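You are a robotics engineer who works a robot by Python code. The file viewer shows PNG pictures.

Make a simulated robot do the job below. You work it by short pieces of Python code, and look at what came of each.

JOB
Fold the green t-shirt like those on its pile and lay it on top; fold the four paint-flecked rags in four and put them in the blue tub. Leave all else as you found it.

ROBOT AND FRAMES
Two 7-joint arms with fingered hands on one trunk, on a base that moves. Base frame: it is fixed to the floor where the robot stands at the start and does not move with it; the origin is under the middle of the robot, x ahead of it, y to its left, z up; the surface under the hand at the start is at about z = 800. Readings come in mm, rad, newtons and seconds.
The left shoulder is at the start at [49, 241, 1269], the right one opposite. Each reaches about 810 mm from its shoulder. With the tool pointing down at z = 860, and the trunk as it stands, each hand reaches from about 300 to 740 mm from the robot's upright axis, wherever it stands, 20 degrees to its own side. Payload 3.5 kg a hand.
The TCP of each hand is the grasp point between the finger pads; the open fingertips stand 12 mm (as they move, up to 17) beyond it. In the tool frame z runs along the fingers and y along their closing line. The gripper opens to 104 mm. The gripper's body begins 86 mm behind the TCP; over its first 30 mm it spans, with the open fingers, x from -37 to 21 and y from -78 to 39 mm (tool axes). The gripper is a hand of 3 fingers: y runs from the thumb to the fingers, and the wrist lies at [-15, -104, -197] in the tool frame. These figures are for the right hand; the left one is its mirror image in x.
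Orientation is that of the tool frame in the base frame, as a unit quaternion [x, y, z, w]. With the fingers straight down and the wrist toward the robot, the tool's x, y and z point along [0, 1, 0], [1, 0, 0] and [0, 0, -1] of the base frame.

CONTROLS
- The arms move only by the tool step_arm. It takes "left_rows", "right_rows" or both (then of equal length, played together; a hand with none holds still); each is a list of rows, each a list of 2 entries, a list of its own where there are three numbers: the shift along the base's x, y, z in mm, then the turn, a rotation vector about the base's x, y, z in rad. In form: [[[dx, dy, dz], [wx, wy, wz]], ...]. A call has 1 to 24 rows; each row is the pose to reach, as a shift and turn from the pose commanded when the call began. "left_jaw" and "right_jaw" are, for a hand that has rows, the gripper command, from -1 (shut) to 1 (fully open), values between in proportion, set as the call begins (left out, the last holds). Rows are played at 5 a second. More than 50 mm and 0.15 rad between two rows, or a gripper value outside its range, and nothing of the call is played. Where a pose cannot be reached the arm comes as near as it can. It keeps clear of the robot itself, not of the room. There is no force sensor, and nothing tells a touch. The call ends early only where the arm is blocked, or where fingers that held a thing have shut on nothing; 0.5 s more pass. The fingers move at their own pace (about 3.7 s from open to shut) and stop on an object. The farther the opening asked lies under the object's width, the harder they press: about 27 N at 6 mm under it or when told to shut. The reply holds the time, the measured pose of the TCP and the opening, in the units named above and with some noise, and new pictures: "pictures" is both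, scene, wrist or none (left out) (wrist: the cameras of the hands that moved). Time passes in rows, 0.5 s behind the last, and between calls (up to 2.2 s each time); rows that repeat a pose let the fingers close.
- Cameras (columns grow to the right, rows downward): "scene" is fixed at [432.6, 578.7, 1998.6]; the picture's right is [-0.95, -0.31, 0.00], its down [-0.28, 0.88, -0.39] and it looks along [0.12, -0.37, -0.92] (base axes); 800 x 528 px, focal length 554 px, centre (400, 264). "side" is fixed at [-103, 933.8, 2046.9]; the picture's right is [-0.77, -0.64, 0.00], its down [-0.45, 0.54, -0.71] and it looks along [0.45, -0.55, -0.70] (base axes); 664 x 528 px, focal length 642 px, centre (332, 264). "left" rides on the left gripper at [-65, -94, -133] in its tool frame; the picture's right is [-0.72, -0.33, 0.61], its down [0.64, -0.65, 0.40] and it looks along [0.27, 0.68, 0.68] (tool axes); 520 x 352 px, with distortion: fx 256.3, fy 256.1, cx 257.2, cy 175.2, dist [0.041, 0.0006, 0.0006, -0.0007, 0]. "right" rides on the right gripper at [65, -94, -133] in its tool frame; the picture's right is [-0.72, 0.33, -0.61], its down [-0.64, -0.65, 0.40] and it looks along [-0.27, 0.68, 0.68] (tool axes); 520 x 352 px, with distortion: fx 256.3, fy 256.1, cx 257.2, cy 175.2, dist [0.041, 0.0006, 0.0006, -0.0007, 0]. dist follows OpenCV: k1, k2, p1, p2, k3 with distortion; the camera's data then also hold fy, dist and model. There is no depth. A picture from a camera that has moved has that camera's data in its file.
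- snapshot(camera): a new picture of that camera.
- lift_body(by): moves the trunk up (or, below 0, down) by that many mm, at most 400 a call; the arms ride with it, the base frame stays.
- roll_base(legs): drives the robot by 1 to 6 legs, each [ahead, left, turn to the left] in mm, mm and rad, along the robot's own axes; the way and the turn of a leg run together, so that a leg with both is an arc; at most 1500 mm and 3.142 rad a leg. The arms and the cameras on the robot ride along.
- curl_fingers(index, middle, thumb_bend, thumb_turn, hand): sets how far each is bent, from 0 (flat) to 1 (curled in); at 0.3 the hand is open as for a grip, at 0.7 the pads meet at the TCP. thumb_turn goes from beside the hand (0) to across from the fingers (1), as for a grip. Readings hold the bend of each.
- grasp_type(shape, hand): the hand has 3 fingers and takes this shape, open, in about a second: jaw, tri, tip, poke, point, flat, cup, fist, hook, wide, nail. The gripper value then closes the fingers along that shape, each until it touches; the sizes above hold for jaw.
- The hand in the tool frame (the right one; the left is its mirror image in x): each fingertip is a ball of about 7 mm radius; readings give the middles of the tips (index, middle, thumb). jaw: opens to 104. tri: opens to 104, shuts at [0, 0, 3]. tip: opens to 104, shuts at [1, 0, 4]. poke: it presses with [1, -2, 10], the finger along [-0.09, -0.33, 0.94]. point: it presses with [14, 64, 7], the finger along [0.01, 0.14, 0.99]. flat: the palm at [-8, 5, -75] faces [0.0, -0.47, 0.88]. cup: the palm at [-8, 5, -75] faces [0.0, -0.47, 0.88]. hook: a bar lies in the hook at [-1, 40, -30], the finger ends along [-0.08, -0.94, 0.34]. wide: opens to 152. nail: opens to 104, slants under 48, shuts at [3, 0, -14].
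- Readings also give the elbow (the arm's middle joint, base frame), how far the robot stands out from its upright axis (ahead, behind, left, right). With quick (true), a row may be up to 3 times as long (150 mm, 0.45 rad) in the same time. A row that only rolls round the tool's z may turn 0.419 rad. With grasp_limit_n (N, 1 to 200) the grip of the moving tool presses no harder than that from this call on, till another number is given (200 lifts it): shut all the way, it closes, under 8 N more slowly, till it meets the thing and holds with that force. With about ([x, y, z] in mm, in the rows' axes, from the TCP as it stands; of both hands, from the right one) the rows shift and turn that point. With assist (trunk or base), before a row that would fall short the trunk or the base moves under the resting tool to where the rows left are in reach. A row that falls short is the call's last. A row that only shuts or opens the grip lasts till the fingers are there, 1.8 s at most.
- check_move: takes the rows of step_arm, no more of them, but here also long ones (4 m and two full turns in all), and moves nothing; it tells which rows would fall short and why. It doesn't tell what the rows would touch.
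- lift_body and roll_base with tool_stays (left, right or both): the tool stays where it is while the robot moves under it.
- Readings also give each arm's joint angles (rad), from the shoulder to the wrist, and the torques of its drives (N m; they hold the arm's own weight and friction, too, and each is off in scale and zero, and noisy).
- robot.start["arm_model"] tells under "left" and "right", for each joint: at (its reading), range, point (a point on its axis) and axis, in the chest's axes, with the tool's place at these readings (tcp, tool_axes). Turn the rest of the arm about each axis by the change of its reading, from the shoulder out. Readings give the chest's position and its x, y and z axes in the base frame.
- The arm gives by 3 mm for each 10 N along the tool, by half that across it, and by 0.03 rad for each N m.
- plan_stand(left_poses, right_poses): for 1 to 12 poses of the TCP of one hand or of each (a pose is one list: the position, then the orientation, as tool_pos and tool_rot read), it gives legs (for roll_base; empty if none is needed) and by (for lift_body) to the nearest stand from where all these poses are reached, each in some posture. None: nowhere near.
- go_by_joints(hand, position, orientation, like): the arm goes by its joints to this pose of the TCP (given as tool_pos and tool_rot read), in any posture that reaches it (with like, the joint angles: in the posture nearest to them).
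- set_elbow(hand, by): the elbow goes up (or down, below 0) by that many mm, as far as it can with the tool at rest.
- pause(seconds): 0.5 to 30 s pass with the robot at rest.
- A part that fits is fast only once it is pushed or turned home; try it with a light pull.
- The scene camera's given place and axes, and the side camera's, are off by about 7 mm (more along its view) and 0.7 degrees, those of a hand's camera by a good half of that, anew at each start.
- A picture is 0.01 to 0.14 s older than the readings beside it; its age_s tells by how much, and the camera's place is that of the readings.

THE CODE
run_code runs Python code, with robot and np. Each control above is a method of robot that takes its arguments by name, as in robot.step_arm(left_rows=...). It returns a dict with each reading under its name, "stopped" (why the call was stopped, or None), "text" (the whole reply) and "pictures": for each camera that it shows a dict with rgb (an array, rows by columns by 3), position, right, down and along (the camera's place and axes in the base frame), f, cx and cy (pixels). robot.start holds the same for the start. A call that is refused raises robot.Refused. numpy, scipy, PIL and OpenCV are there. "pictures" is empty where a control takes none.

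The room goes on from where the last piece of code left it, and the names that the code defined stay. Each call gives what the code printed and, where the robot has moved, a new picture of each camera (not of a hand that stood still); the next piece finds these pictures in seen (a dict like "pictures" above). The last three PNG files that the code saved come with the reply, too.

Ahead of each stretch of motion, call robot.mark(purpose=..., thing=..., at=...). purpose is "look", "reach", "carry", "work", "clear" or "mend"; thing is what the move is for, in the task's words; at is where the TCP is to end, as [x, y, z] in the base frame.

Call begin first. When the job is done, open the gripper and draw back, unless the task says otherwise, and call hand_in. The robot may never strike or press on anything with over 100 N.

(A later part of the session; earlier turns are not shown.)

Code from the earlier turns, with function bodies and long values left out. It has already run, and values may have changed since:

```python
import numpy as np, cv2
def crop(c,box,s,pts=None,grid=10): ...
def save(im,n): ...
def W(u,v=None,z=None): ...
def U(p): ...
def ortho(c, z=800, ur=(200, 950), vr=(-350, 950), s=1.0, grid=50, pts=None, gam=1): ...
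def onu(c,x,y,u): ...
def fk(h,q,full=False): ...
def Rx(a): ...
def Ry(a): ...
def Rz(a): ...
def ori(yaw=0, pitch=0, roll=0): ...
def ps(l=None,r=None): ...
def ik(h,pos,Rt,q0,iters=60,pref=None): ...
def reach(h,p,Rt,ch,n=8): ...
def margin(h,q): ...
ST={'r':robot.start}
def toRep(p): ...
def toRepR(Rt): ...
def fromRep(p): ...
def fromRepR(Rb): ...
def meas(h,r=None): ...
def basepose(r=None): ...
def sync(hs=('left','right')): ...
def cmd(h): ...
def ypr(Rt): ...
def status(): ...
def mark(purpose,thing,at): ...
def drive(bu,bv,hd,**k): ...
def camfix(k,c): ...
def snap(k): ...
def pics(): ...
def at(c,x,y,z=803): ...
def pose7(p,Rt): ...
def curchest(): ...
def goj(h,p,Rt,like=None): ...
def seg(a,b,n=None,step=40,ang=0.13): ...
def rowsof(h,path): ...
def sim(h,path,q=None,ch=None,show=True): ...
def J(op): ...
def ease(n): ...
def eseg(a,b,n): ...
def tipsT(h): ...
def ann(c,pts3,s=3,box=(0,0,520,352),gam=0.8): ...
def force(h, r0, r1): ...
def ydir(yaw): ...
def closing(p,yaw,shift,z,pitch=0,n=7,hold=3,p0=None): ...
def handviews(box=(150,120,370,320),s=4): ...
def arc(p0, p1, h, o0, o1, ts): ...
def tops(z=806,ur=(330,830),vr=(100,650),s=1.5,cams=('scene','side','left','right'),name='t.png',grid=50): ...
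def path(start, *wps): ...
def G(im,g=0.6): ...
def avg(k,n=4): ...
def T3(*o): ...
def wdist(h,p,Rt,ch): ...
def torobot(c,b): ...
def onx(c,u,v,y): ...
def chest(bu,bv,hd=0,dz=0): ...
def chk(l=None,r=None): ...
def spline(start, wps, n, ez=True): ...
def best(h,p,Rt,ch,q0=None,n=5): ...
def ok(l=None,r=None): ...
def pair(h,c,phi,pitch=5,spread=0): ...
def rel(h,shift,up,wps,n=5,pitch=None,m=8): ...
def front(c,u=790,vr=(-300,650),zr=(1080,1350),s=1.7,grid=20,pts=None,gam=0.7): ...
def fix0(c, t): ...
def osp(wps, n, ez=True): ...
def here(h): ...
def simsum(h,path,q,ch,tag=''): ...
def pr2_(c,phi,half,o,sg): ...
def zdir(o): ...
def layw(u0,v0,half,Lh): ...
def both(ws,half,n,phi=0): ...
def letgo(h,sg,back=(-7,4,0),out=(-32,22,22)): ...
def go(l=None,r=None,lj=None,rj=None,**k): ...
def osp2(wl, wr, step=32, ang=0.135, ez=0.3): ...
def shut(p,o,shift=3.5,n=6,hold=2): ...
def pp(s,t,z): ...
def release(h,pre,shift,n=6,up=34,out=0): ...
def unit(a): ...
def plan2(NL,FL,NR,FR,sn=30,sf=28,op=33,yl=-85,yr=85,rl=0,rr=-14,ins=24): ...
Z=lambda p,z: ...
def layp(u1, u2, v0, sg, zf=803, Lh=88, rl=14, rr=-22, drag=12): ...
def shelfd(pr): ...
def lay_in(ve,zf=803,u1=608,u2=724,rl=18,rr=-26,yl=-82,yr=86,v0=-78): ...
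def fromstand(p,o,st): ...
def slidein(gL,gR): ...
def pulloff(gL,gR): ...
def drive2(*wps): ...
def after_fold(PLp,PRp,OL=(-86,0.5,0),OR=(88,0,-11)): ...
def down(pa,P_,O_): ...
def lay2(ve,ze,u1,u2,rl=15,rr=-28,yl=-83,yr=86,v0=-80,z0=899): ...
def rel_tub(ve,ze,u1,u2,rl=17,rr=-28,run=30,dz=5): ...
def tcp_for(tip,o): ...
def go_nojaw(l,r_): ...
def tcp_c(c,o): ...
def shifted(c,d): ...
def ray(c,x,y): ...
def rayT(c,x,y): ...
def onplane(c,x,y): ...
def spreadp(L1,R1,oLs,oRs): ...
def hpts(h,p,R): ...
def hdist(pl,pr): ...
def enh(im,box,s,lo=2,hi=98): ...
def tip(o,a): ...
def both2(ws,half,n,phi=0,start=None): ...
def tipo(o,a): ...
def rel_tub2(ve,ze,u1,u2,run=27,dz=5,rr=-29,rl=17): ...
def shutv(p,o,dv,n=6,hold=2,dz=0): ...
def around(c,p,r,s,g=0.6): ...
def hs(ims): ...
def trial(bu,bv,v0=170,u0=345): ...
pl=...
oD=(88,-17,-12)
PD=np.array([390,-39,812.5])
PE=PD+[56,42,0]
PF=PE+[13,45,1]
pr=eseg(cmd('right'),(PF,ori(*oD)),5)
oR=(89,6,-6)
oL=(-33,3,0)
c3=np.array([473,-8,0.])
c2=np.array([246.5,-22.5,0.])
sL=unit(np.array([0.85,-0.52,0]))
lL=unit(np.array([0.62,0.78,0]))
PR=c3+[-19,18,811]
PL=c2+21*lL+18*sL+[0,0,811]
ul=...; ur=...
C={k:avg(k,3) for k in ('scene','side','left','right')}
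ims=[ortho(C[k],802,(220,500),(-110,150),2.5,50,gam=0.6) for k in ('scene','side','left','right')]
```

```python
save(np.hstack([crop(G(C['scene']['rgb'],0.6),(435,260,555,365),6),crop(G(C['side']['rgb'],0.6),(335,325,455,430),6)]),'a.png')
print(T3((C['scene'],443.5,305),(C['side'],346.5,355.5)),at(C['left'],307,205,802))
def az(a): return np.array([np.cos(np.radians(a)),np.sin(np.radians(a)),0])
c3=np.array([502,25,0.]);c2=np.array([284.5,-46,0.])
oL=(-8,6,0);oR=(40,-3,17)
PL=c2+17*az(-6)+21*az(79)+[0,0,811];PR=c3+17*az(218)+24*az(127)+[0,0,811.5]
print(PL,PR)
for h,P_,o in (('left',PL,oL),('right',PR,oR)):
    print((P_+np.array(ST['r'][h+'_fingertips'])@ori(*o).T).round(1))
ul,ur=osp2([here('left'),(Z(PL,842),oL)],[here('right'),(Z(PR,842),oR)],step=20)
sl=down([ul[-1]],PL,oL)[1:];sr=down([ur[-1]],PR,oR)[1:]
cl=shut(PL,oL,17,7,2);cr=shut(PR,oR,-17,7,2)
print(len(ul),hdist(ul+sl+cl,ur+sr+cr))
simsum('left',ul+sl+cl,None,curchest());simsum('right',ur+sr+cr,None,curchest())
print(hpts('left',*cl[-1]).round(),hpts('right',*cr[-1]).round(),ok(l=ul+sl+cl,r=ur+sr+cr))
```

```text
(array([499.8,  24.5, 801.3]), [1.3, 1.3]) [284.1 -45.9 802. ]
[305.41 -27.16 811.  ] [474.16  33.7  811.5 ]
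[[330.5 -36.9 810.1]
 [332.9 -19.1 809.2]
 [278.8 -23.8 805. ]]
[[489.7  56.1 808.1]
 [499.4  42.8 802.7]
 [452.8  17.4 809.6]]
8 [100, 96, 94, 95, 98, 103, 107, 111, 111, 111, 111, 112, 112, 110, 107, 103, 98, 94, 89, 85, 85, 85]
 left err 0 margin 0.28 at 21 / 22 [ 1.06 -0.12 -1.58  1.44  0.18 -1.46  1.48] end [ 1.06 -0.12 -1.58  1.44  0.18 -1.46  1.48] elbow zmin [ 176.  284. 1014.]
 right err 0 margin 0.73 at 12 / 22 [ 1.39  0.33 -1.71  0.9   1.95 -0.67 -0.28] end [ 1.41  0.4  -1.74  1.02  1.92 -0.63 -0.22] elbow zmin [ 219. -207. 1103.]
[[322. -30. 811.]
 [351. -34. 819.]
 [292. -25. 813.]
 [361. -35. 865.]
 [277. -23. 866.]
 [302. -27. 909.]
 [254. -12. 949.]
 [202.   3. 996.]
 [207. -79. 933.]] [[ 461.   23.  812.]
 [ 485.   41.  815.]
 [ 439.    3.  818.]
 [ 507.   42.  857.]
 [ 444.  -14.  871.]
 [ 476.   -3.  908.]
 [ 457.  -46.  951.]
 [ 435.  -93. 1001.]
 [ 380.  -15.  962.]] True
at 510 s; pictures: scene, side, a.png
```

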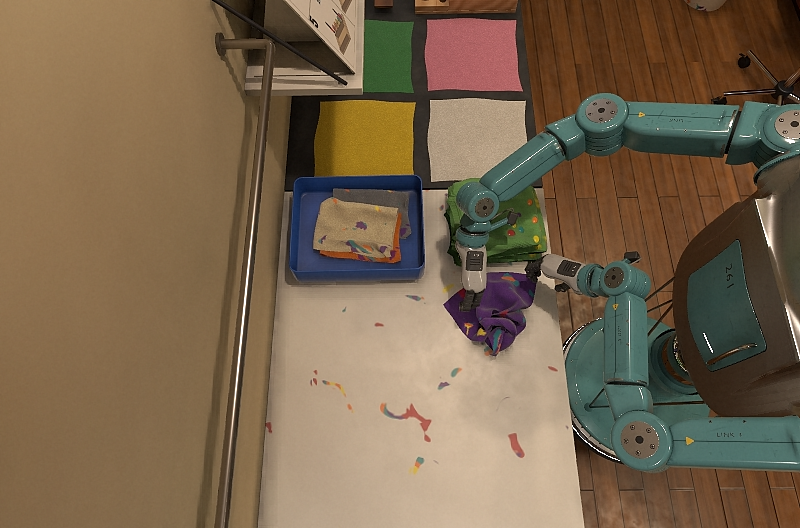

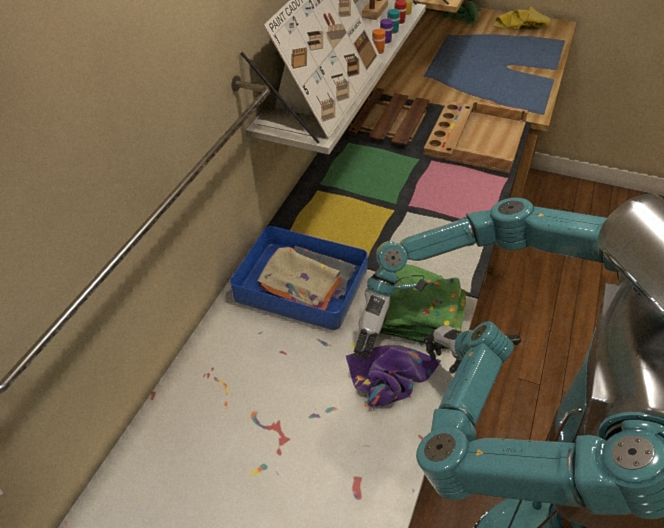

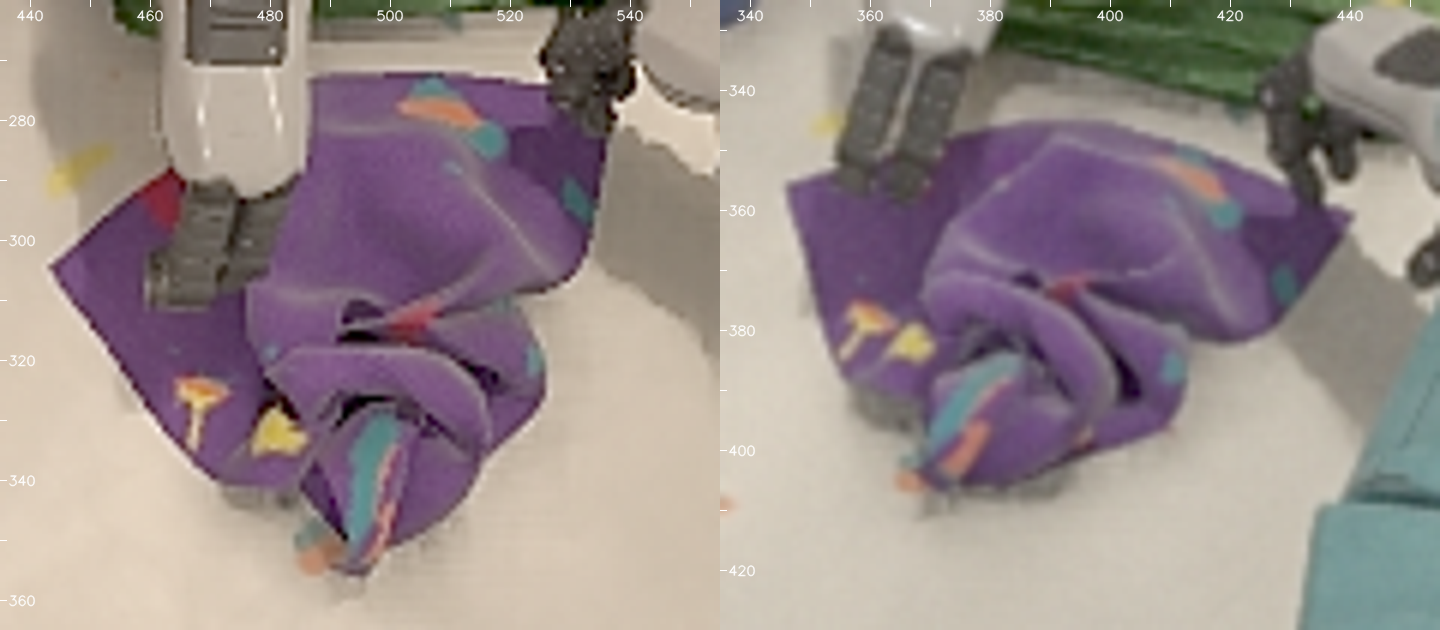

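```python
oL=(-8,3,0);oR=(40,2.5,17);PL[2]=810;PR[2]=811.5
ul,ur=osp2([here('left'),(Z(PL,838),oL),(Z(PL,822),oL)],[here('right'),(Z(PR,838),oR),(Z(PR,823),oR)],step=16)
ul+=seg(ul[-1],(PL,ori(*oL)),2);ur+=seg(ur[-1],(PR,ori(*oR)),2)
if ok(l=ul,r=ur):
    mark('reach','purple rag, two corners',PR)
    go(l=ul,r=ur);status();print(tipsT('left').round(1),tipsT('right').round(1))
C={k:avg(k,3) for k in ('scene','side','left','right')}
ims=[ortho(C[k],802,(240,540),(-110,150),2.4,50,gam=0.6) for k in ('scene','side','left','right')]
save(np.vstack([np.hstack(ims[:2]),np.hstack(ims[2:])]),'t.png')
```

```text
t 513.2 stopped: None base [-127.4  103.4   -0.7] chest [ -80.  106. 1199.] bow 7.6
  left [304.9 -27.4 813.1] [-7.9  2.9 -0.1] cmd [305.4 -27.2 810. ] open 35.8 q [ 1.06 -0.11 -1.57  1.48  0.23 -1.51  1.47] elb [ 178.  283. 1018.]
  right [474.6  33.9 814.3] [40.   2.9 17. ] cmd [474.2  33.7 811.5] open 37.5 q [ 1.37  0.4  -1.7   1.    1.97 -0.56 -0.33] elb [ 212. -226. 1098.]
[[330.  -37.  810.8]
 [332.3 -19.3 809.9]
 [278.3 -23.2 808.8]] [[490.2  56.5 813.7]
 [499.5  42.6 808.7]
 [453.5  17.8 809.7]]
at 513 s; pictures: scene, right, left, side, t.png
```

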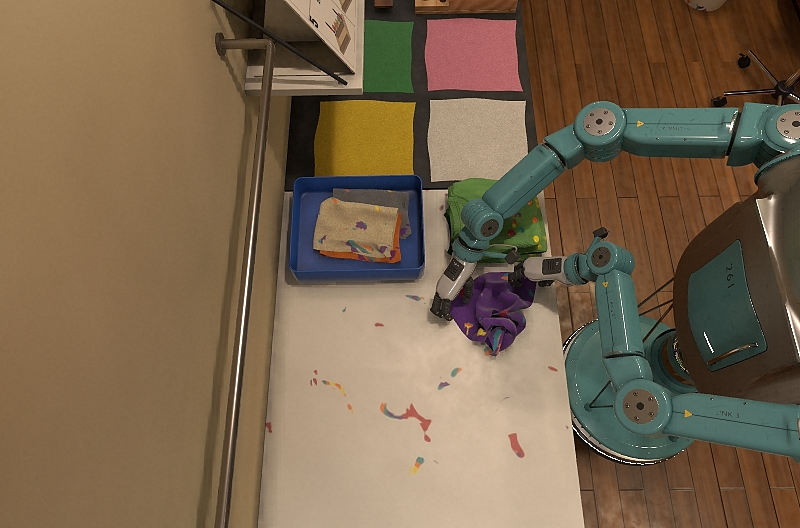

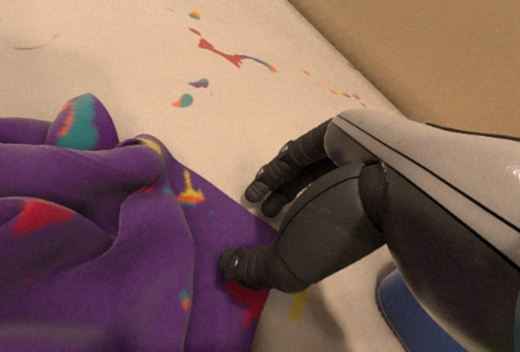

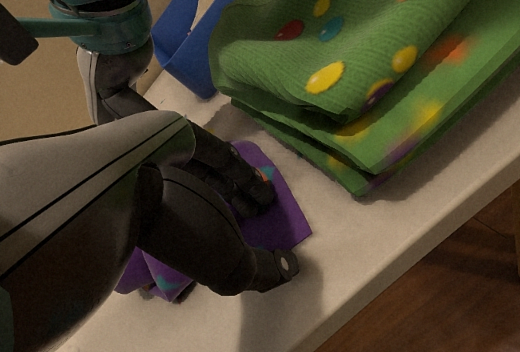

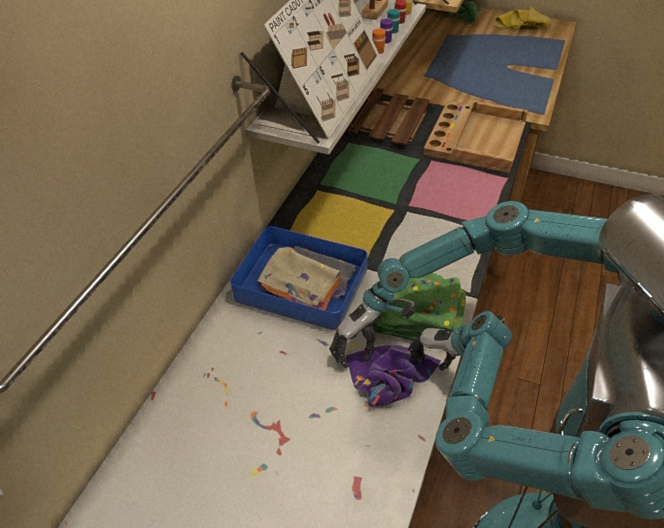

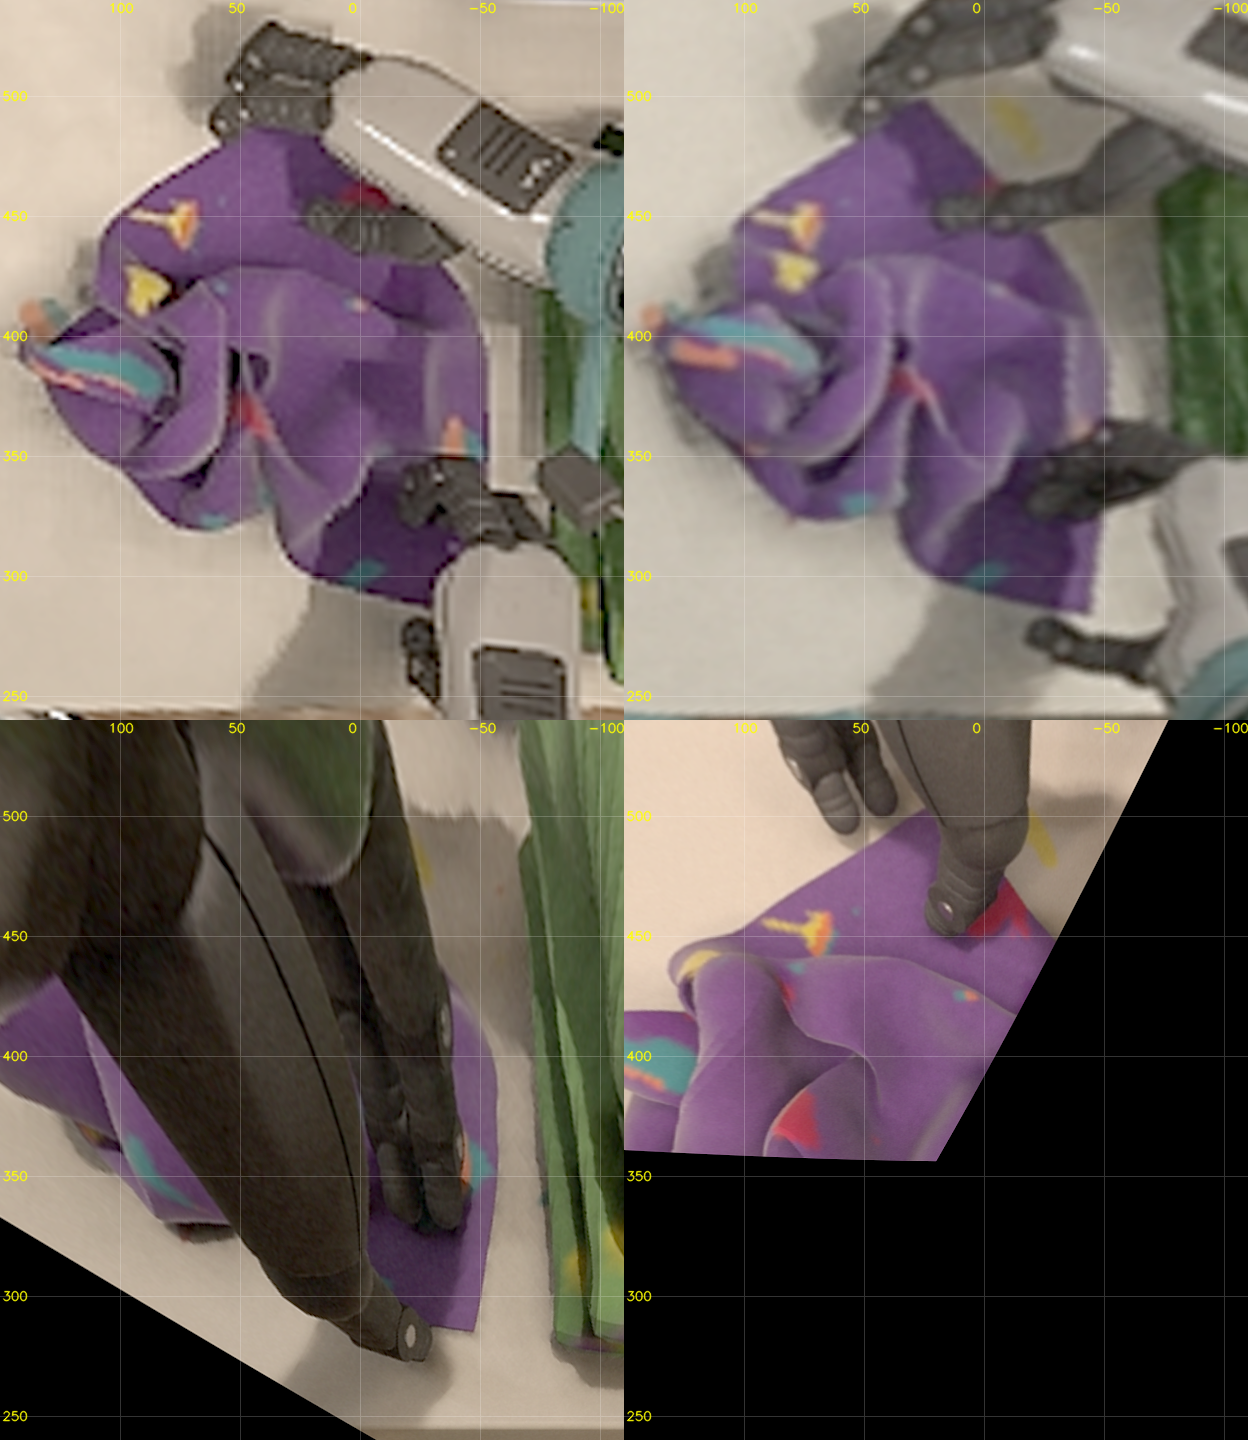

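```python
cl=shut(PL+[0,0,0.5],oL,14,7,2);cr=shut(PR+[0,0,0.5],oR,-14,7,2)
go(l=cl,r=cr,lj=0,rj=0);status()
C={k:avg(k,3) for k in ('scene','side','left','right')}
ims=[ortho(C[k],804,(240,540),(-110,150),2.4,50,gam=0.6) for k in ('scene','side')]
save(np.hstack(ims),'t.png')
save(np.hstack([crop(G(C['left']['rgb'],0.5),(200,140,350,290),5),crop(G(C['right']['rgb'],0.6),(160,150,310,300),5)]),'b.png')
```

```text
t 515.5 stopped: None base [-127.3  103.3   -0.6] chest [ -80.  106. 1199.] bow 7.6
  left [318.4 -29.7 812.4] [-7.9  2.9 -0.3] cmd [319.3 -29.1 810.5] open 0.0 q [ 1.07 -0.12 -1.55  1.43  0.24 -1.47  1.45] elb [ 179.  279. 1020.]
  right [464.7  26.2 815.4] [40.1  3.1 16.9] cmd [463.4  24.7 812. ] open 0.0 q [ 1.38  0.45 -1.71  1.09  1.94 -0.53 -0.28] elb [ 207. -243. 1102.]
at 516 s; pictures: scene, right, left, side, t.png, b.png
```

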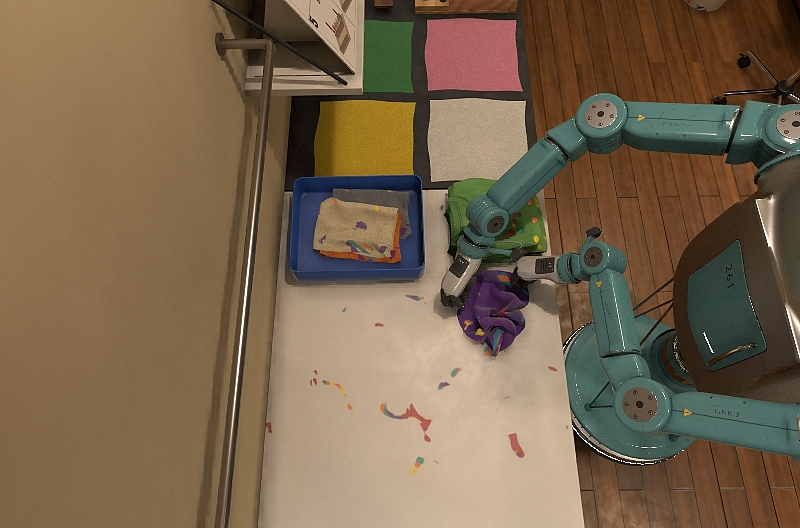

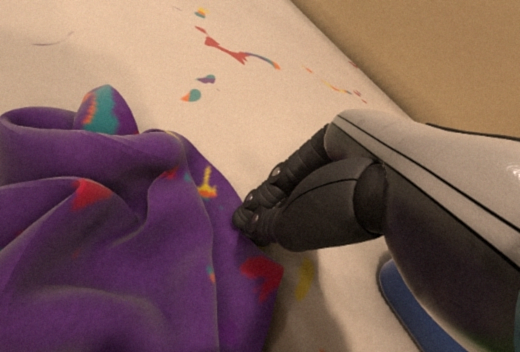

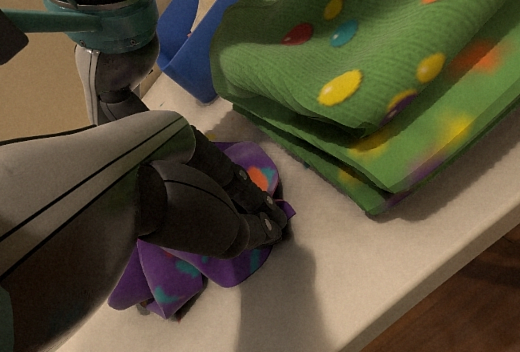

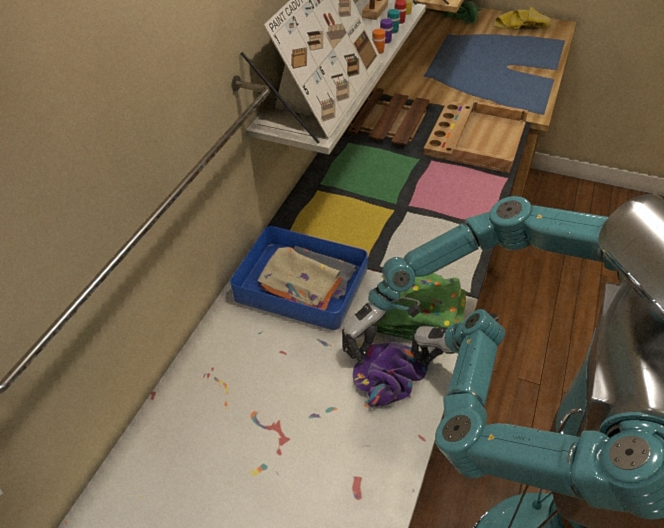

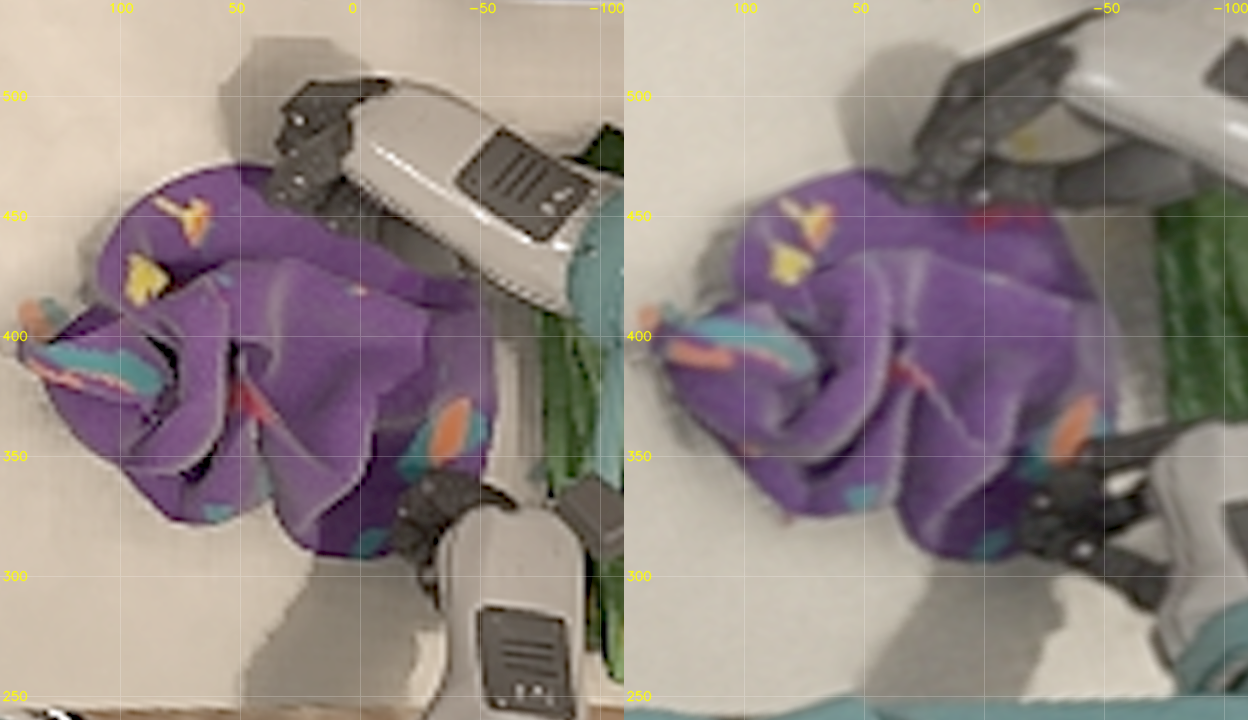

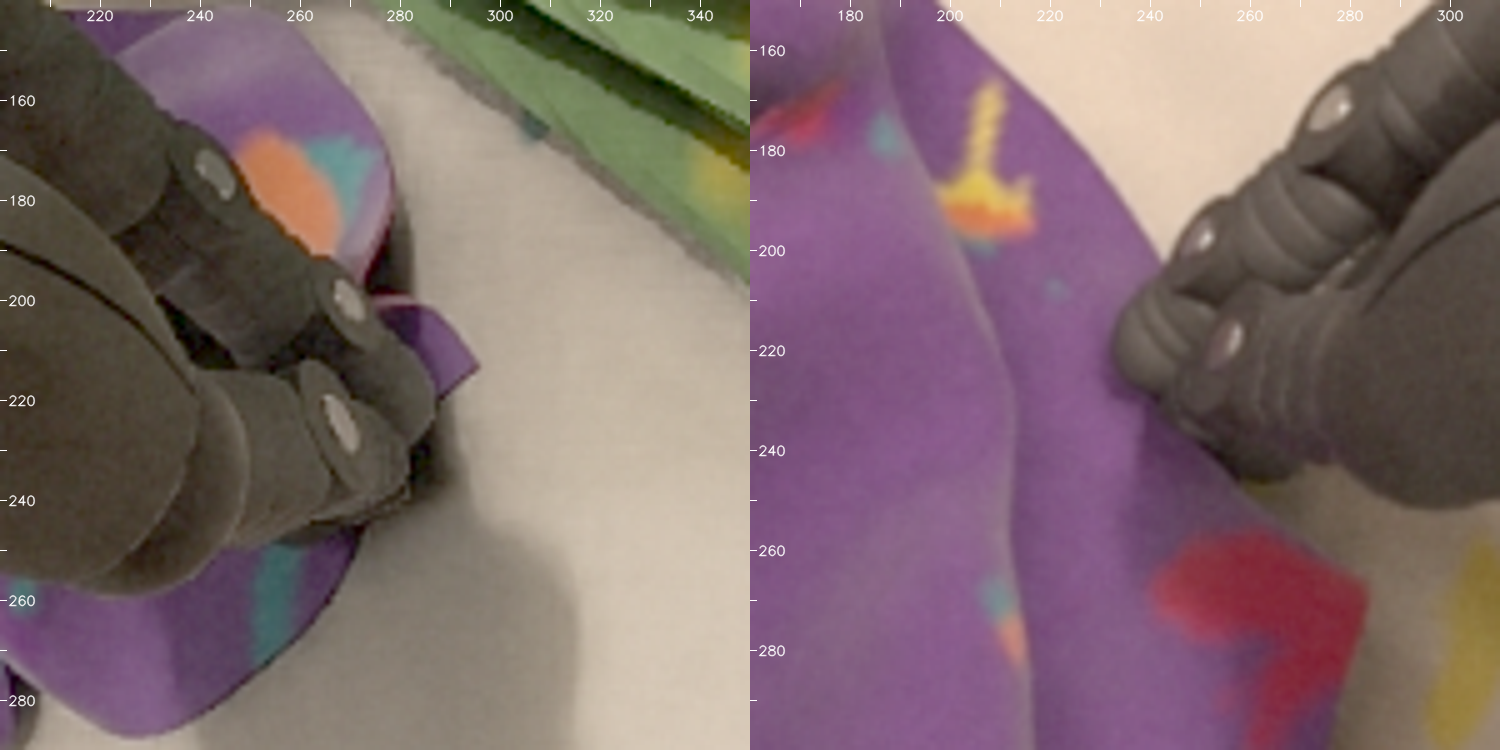

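```python
a0,b0=cmd('left'),cmd('right')
go(l=eseg(a0,(a0[0]+[0,0,32],a0[1]),3),r=eseg(b0,(b0[0]+[0,0,32],b0[1]),3));status()
C={k:avg(k,3) for k in ('scene','side','left','right')}
ims=[ortho(C[k],804,(240,540),(-110,150),2.4,50,gam=0.6) for k in ('scene','side')]
save(np.hstack(ims),'t.png')
save(np.hstack([crop(G(C['left']['rgb'],0.5),(170,120,350,300),4.2),crop(G(C['right']['rgb'],0.6),(140,140,320,320),4.2)]),'b.png')
```

```text
t 517.4 stopped: None base [-127.4  103.4   -0.6] chest [ -79.  106. 1199.] bow 7.6
  left [319.2 -28.9 842.2] [-8.   2.8 -0. ] cmd [319.3 -29.1 842.5] open 0.0 q [ 1.12 -0.12 -1.53  1.5   0.29 -1.54  1.44] elb [ 189.  281. 1033.]
  right [463.1  24.9 844.2] [40.2  2.7 17. ] cmd [463.4  24.7 844. ] open 0.0 q [ 1.47  0.49 -1.78  1.18  1.95 -0.53 -0.2 ] elb [ 210. -253. 1126.]
at 518 s; pictures: scene, right, left, side, t.png, b.png
```

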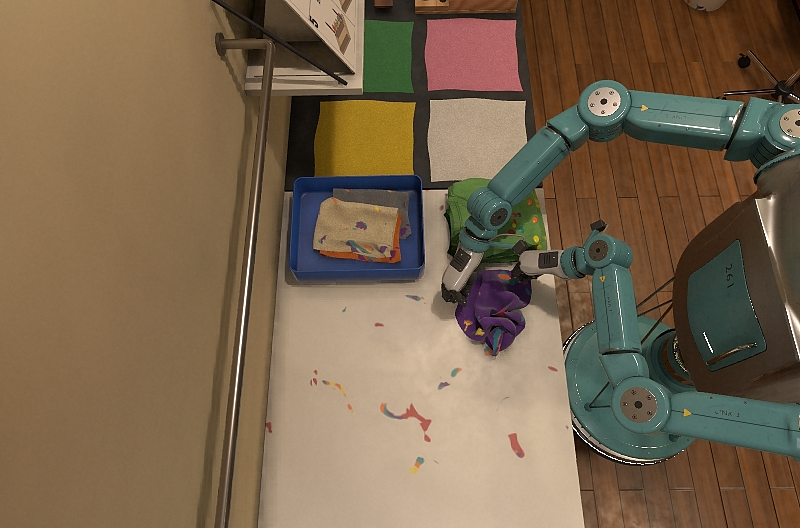

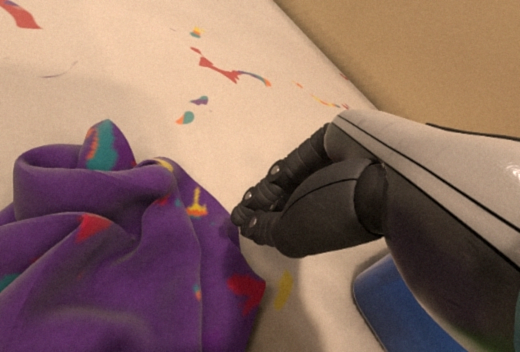

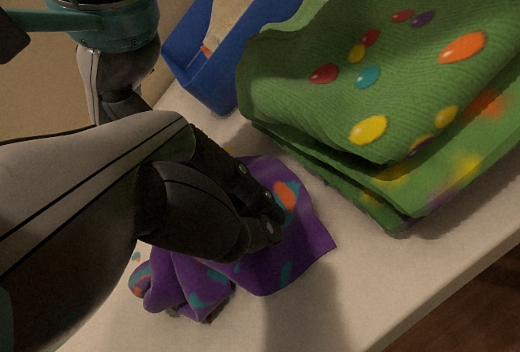

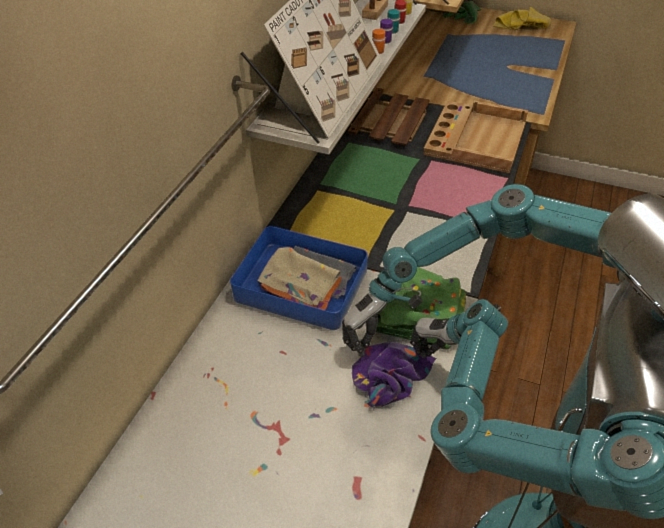

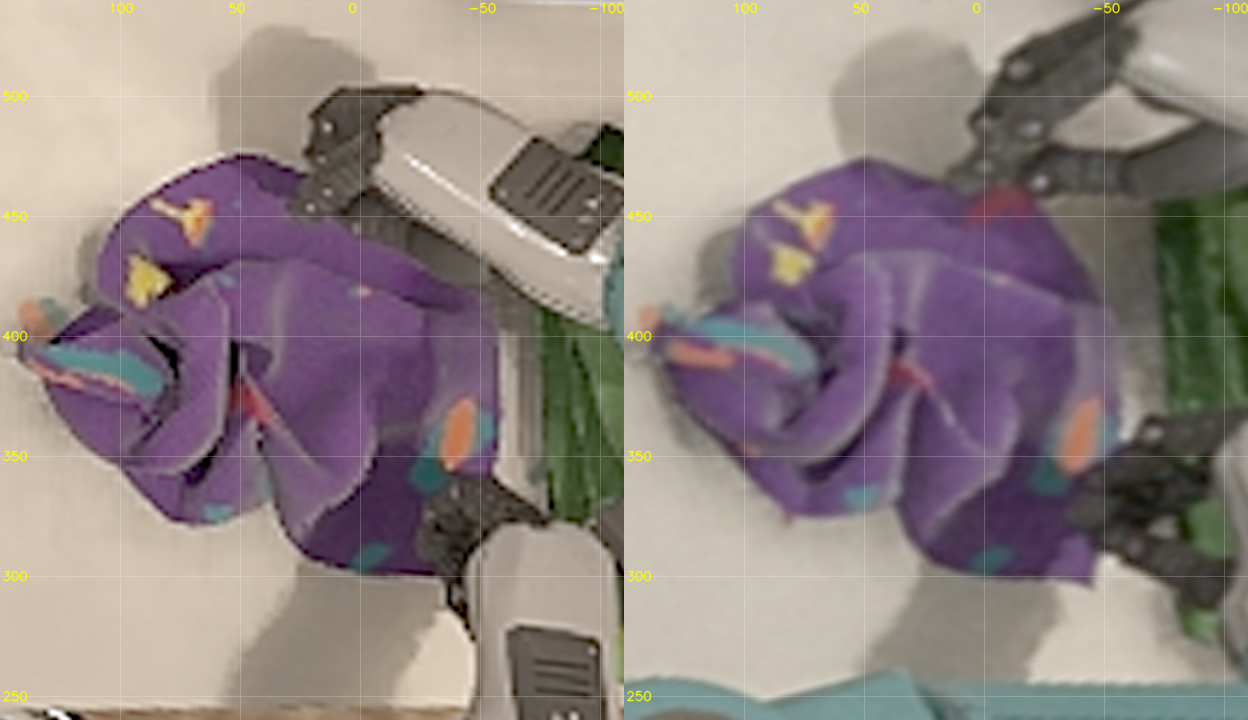

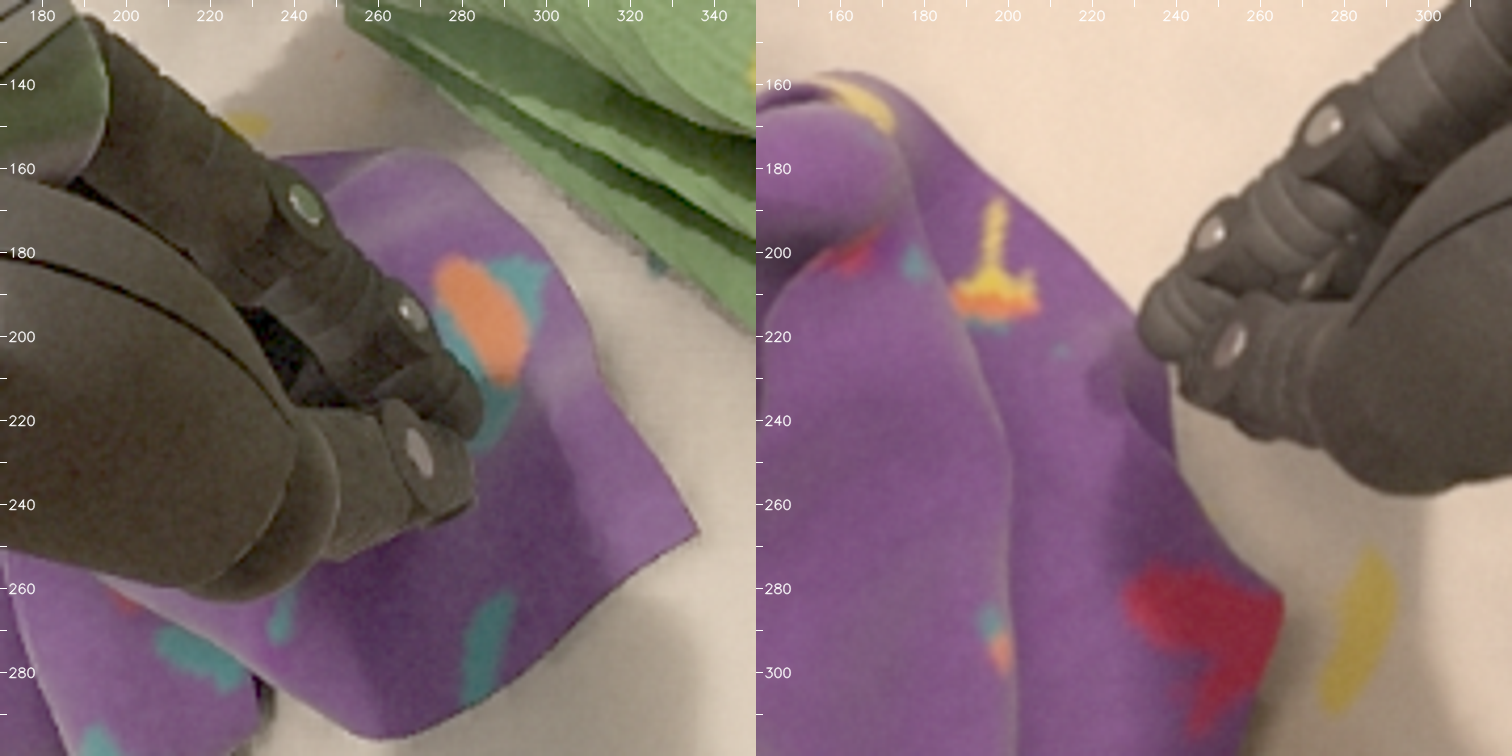

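```python
c2=at(C['left'],336,246.5,803);print(c2,at(C['left'],290,284,803),at(C['left'],312,210,805),at(C['left'],310,190,808))
oL=(-6,0.5,0);PL=np.array([327.5,-30,810.])
print((PL+np.array([[-6,24,5],[11,24,5],[0,-25,4]])@ori(*oL).T).round(1))
pl=osp([here('left'),(PL+[-2,0,30],oL),(PL+[0,0,16],oL)],5)+seg((PL+[0,0,16],ori(*oL)),(PL,ori(*oL)),3)
if ok(l=pl):
    mark('mend','purple rag, near corner',PL)
    go(l=pl,lj=36);status();print(tipsT('left').round(1))
c=avg('left',3)
save(crop(G(c['rgb'],0.5),(170,120,350,320),4.2),'b.png')
```

```text
[297.2 -50.1 803. ] [300.3  -7.  803. ] [330.2 -54.2 805. ] [342.9 -63.9 808. ]
[[350.8 -38.5 805.2]
 [352.6 -21.6 805.2]
 [302.7 -27.4 805.8]]
t 520.0 stopped: None base [-127.4  103.4   -0.6] chest [ -79.  106. 1199.] bow 7.6
  left [327.9 -30.2 811.6] [-6.2  0.7  0.1] cmd [327.5 -30.  810. ] open 38.1 q [ 1.08 -0.15 -1.52  1.36  0.29 -1.46  1.43] elb [ 180.  272. 1025.]
  right [463.   25.  844.1] [40.2  2.7 17. ] cmd [463.4  24.7 844. ] open 0.0 q [ 1.47  0.49 -1.78  1.18  1.95 -0.53 -0.2 ] elb [ 211. -252. 1126.]
[[353.1 -39.3 807.7]
 [354.3 -22.4 808. ]
 [300.7 -27.6 809. ]]
at 520 s; pictures: scene, left, side, b.png
```

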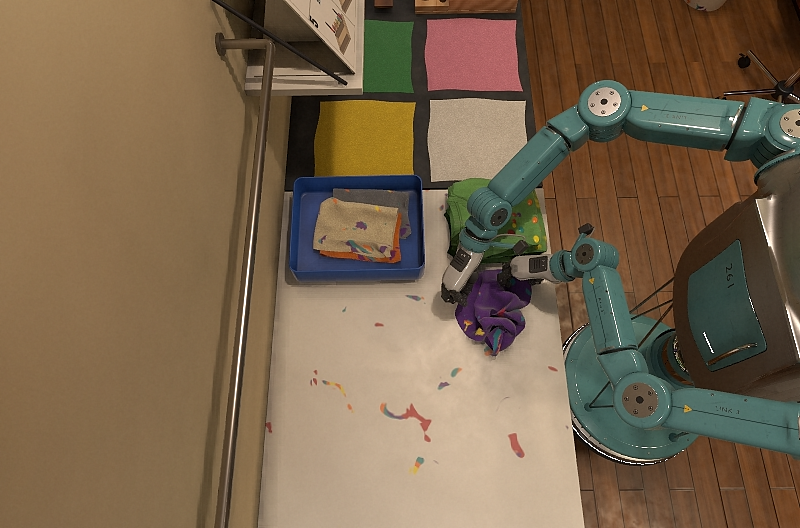

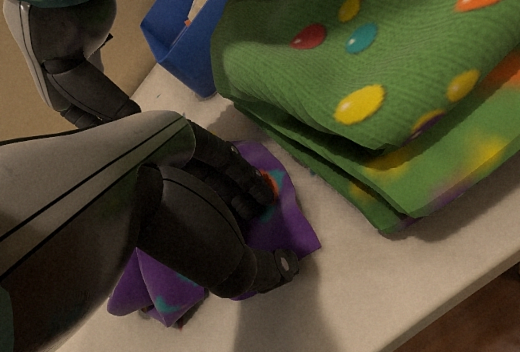

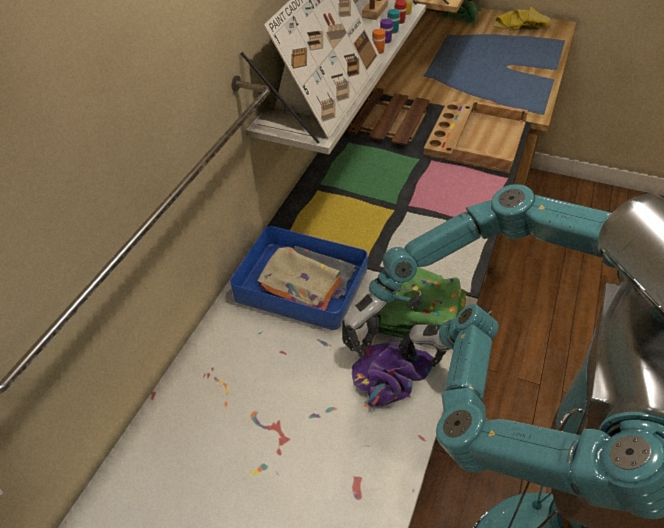

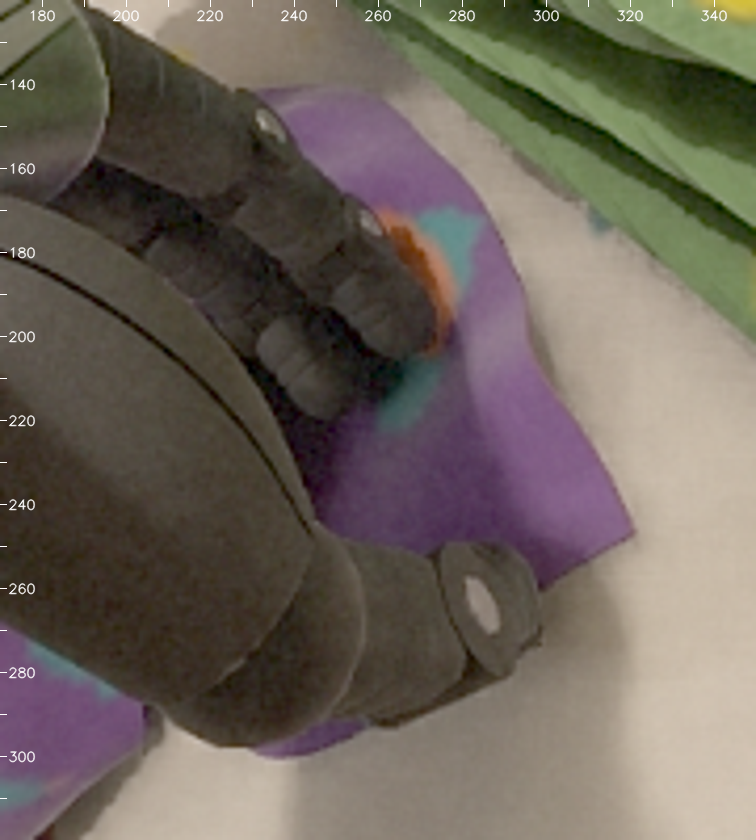

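```python
go(l=[(PL+[0,0,-0.7],ori(*oL))]*9,lj=0);status();print(tipsT('left').round(1))
c=avg('left',3)
save(crop(G(c['rgb'],0.5),(170,120,350,320),4.2),'b.png')
```

```text
t 522.5 stopped: None base [-127.4  103.4   -0.7] chest [ -79.  106. 1199.] bow 7.6
  left [327.5 -31.  811.7] [-6.2  0.6  0. ] cmd [327.5 -30.  809.3] open 2.1 q [ 1.08 -0.15 -1.52  1.36  0.29 -1.46  1.42] elb [ 180.  272. 1025.]
  right [462.8  24.9 844.1] [40.2  2.7 17. ] cmd [463.4  24.7 844. ] open 0.0 q [ 1.47  0.49 -1.78  1.18  1.95 -0.53 -0.2 ] elb [ 210. -253. 1126.]
[[333.4 -38.6 807.7]
 [333.3 -20.  809.4]
 [324.7 -30.8 811.5]]
at 523 s; pictures: scene, left, side, b.png
```

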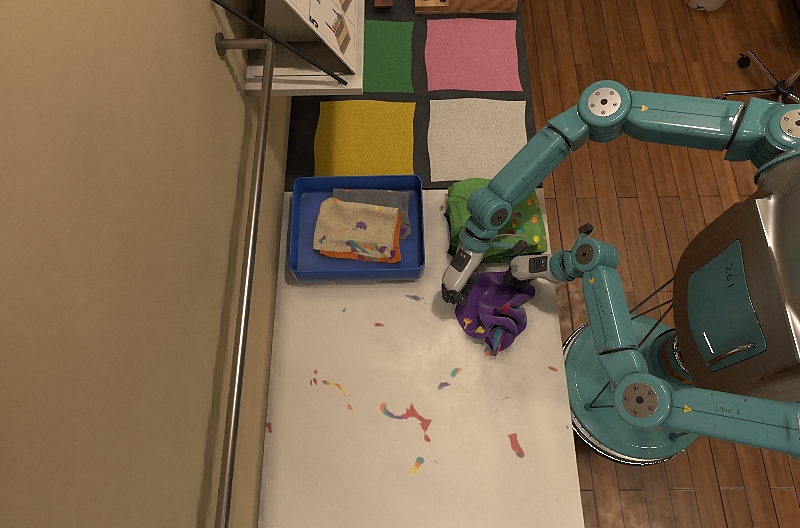

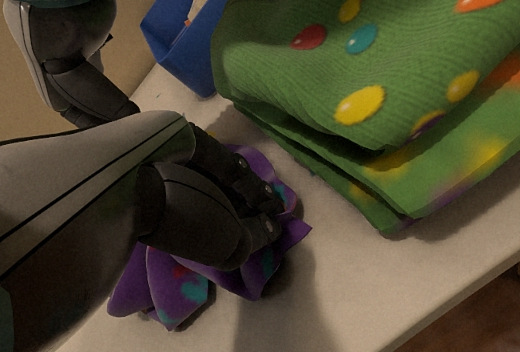

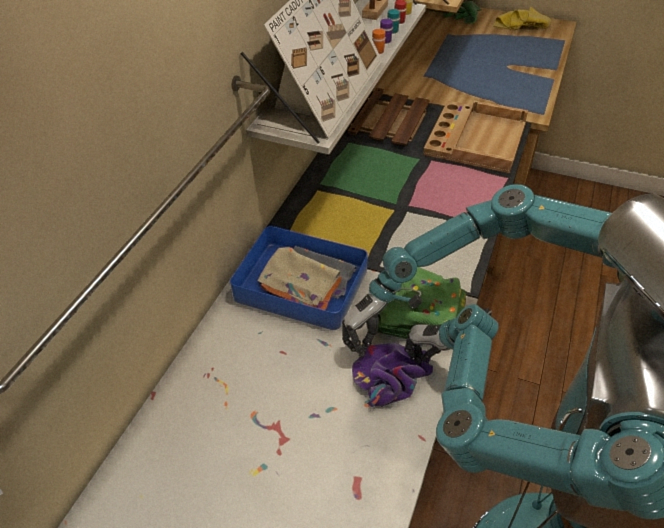

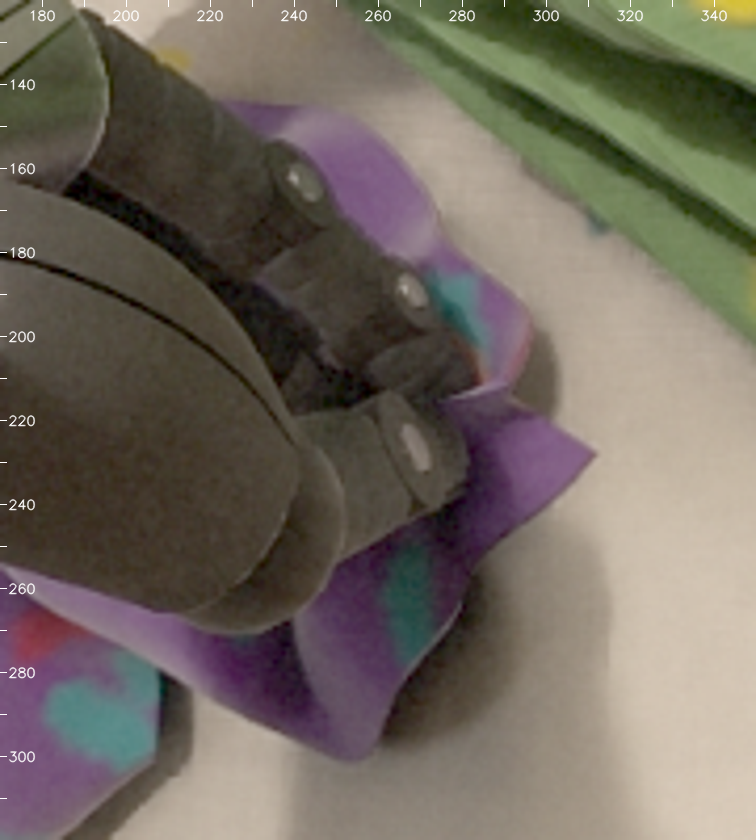

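```python
wl=[here('left'),([325,-24,845],(-6,1,0)),([322,10,900],(-4,3,0)),([345,100,1010],(2,8,0)),([430,185,1110],(10,14,0)),([500,222,1150],(16,20,0))]
wr=[here('right'),([478,15,875],(38,2,20)),([500,-15,935],(28,0,28)),([485,-20,985],(0,0,42)),([430,30,1005],(-28,0,56)),([392,95,1005],(-48,0,66))]
PLs,PRs=osp2(wl,wr,step=24)
print(len(PLs),hdist(PLs,PRs),ok(l=PLs,r=PRs))
simsum('left',PLs,None,curchest());simsum('right',PRs,None,curchest())
print([p[0].round() for p in PLs[:6]])
mark('carry','purple rag, lift by its corner',PLs[-1][0])
go(l=PLs[:5],r=PRs[:5],rj=45);status()
```

```text
20 [86, 91, 98, 109, 118, 123, 129, 137, 143, 150, 157, 157, 141, 128, 122, 123, 131, 143, 161, 181] True
 left err 0 margin 0.03 at 10 / 20 [ 1.36  0.22 -1.21  2.02  0.5  -1.98  1.41] end [ 1.62  0.35 -1.11  1.64  0.48 -1.78  1.19] elbow zmin [ 184.  276. 1030.]
 right err 0 margin 0.15 at 19 / 20 [ 1.24  0.42 -1.58  2.14 -0.14 -1.68  2.85] end [ 1.24  0.42 -1.58  2.14 -0.14 -1.68  2.85] elbow zmin [ 196. -232. 1067.]
[array([326., -28., 828.]), array([325., -23., 847.]), array([324., -15., 865.]), array([322.,  -2., 883.]), array([322.,  12., 902.]), array([323.,  27., 923.])]
t 524.4 stopped: None base [-127.4  103.4   -0.6] chest [ -79.  106. 1199.] bow 7.7
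  left [321.6  12.  901.9] [-4.   3.2 -0.2] cmd [322.   11.7 902.4] open 0.8 q [ 1.24 -0.01 -1.48  1.72  0.41 -1.71  1.51] elb [ 212.  314. 1064.]
  right [500.  -15.5 936.6] [27.6 -0.1 28.4] cmd [500.  -15.2 936.6] open 44.2 q [ 1.58  0.56 -1.67  1.09  2.1  -0.73 -0.07] elb [ 207. -272. 1159.]
at 524 s; pictures: scene, right, left, side
```

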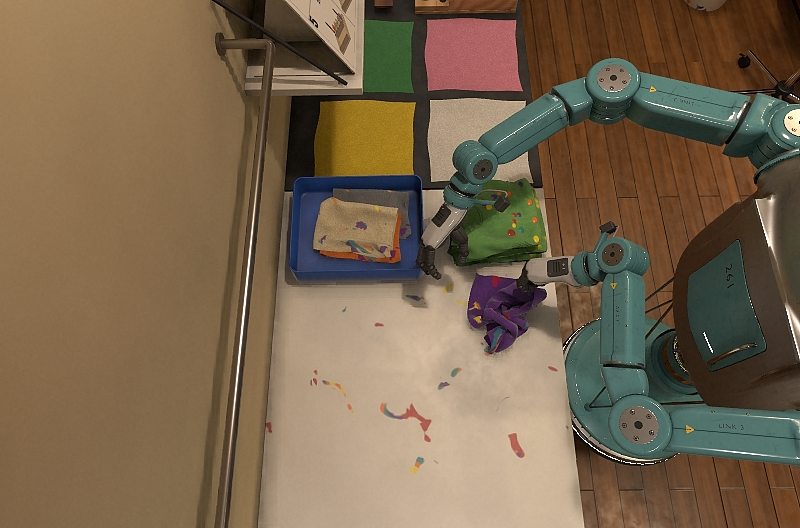

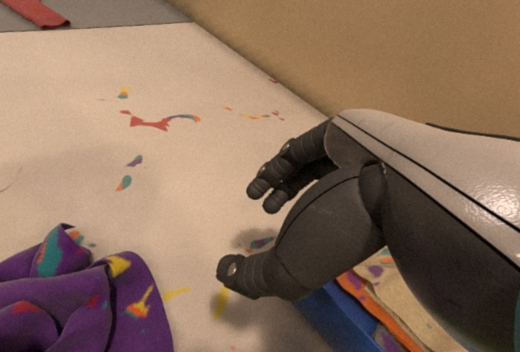

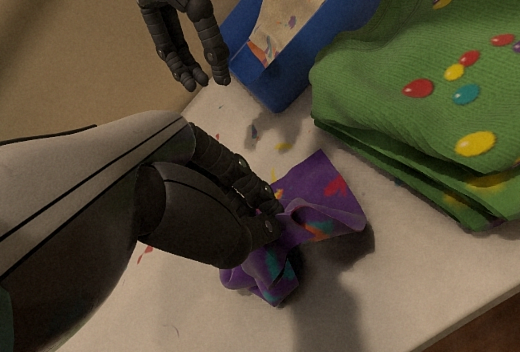

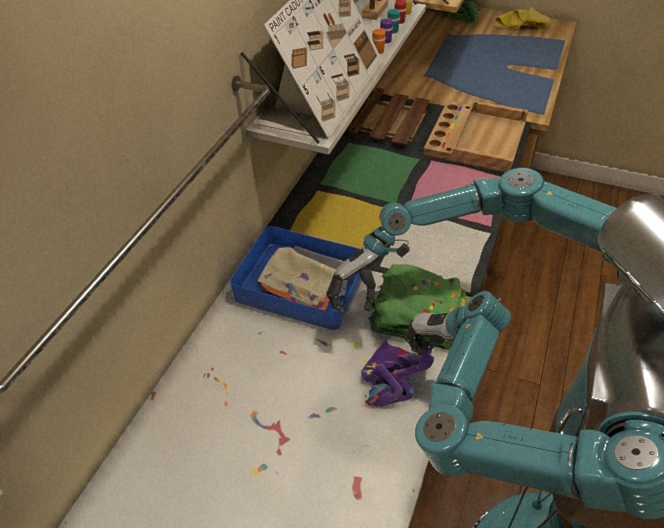

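```python
C={k:avg(k,3) for k in ('scene','side','left','right')}
ims=[ortho(C[k],802,(260,520),(-110,150),2.6,50,gam=0.6) for k in ('scene','side','left','right')]
save(np.vstack([np.hstack(ims[:2]),np.hstack(ims[2:])]),'t.png')
save(crop(G(C['left']['rgb'],0.5),(210,130,390,310),5),'b.png')
```

```text
at 524 s; pictures: t.png, b.png
```

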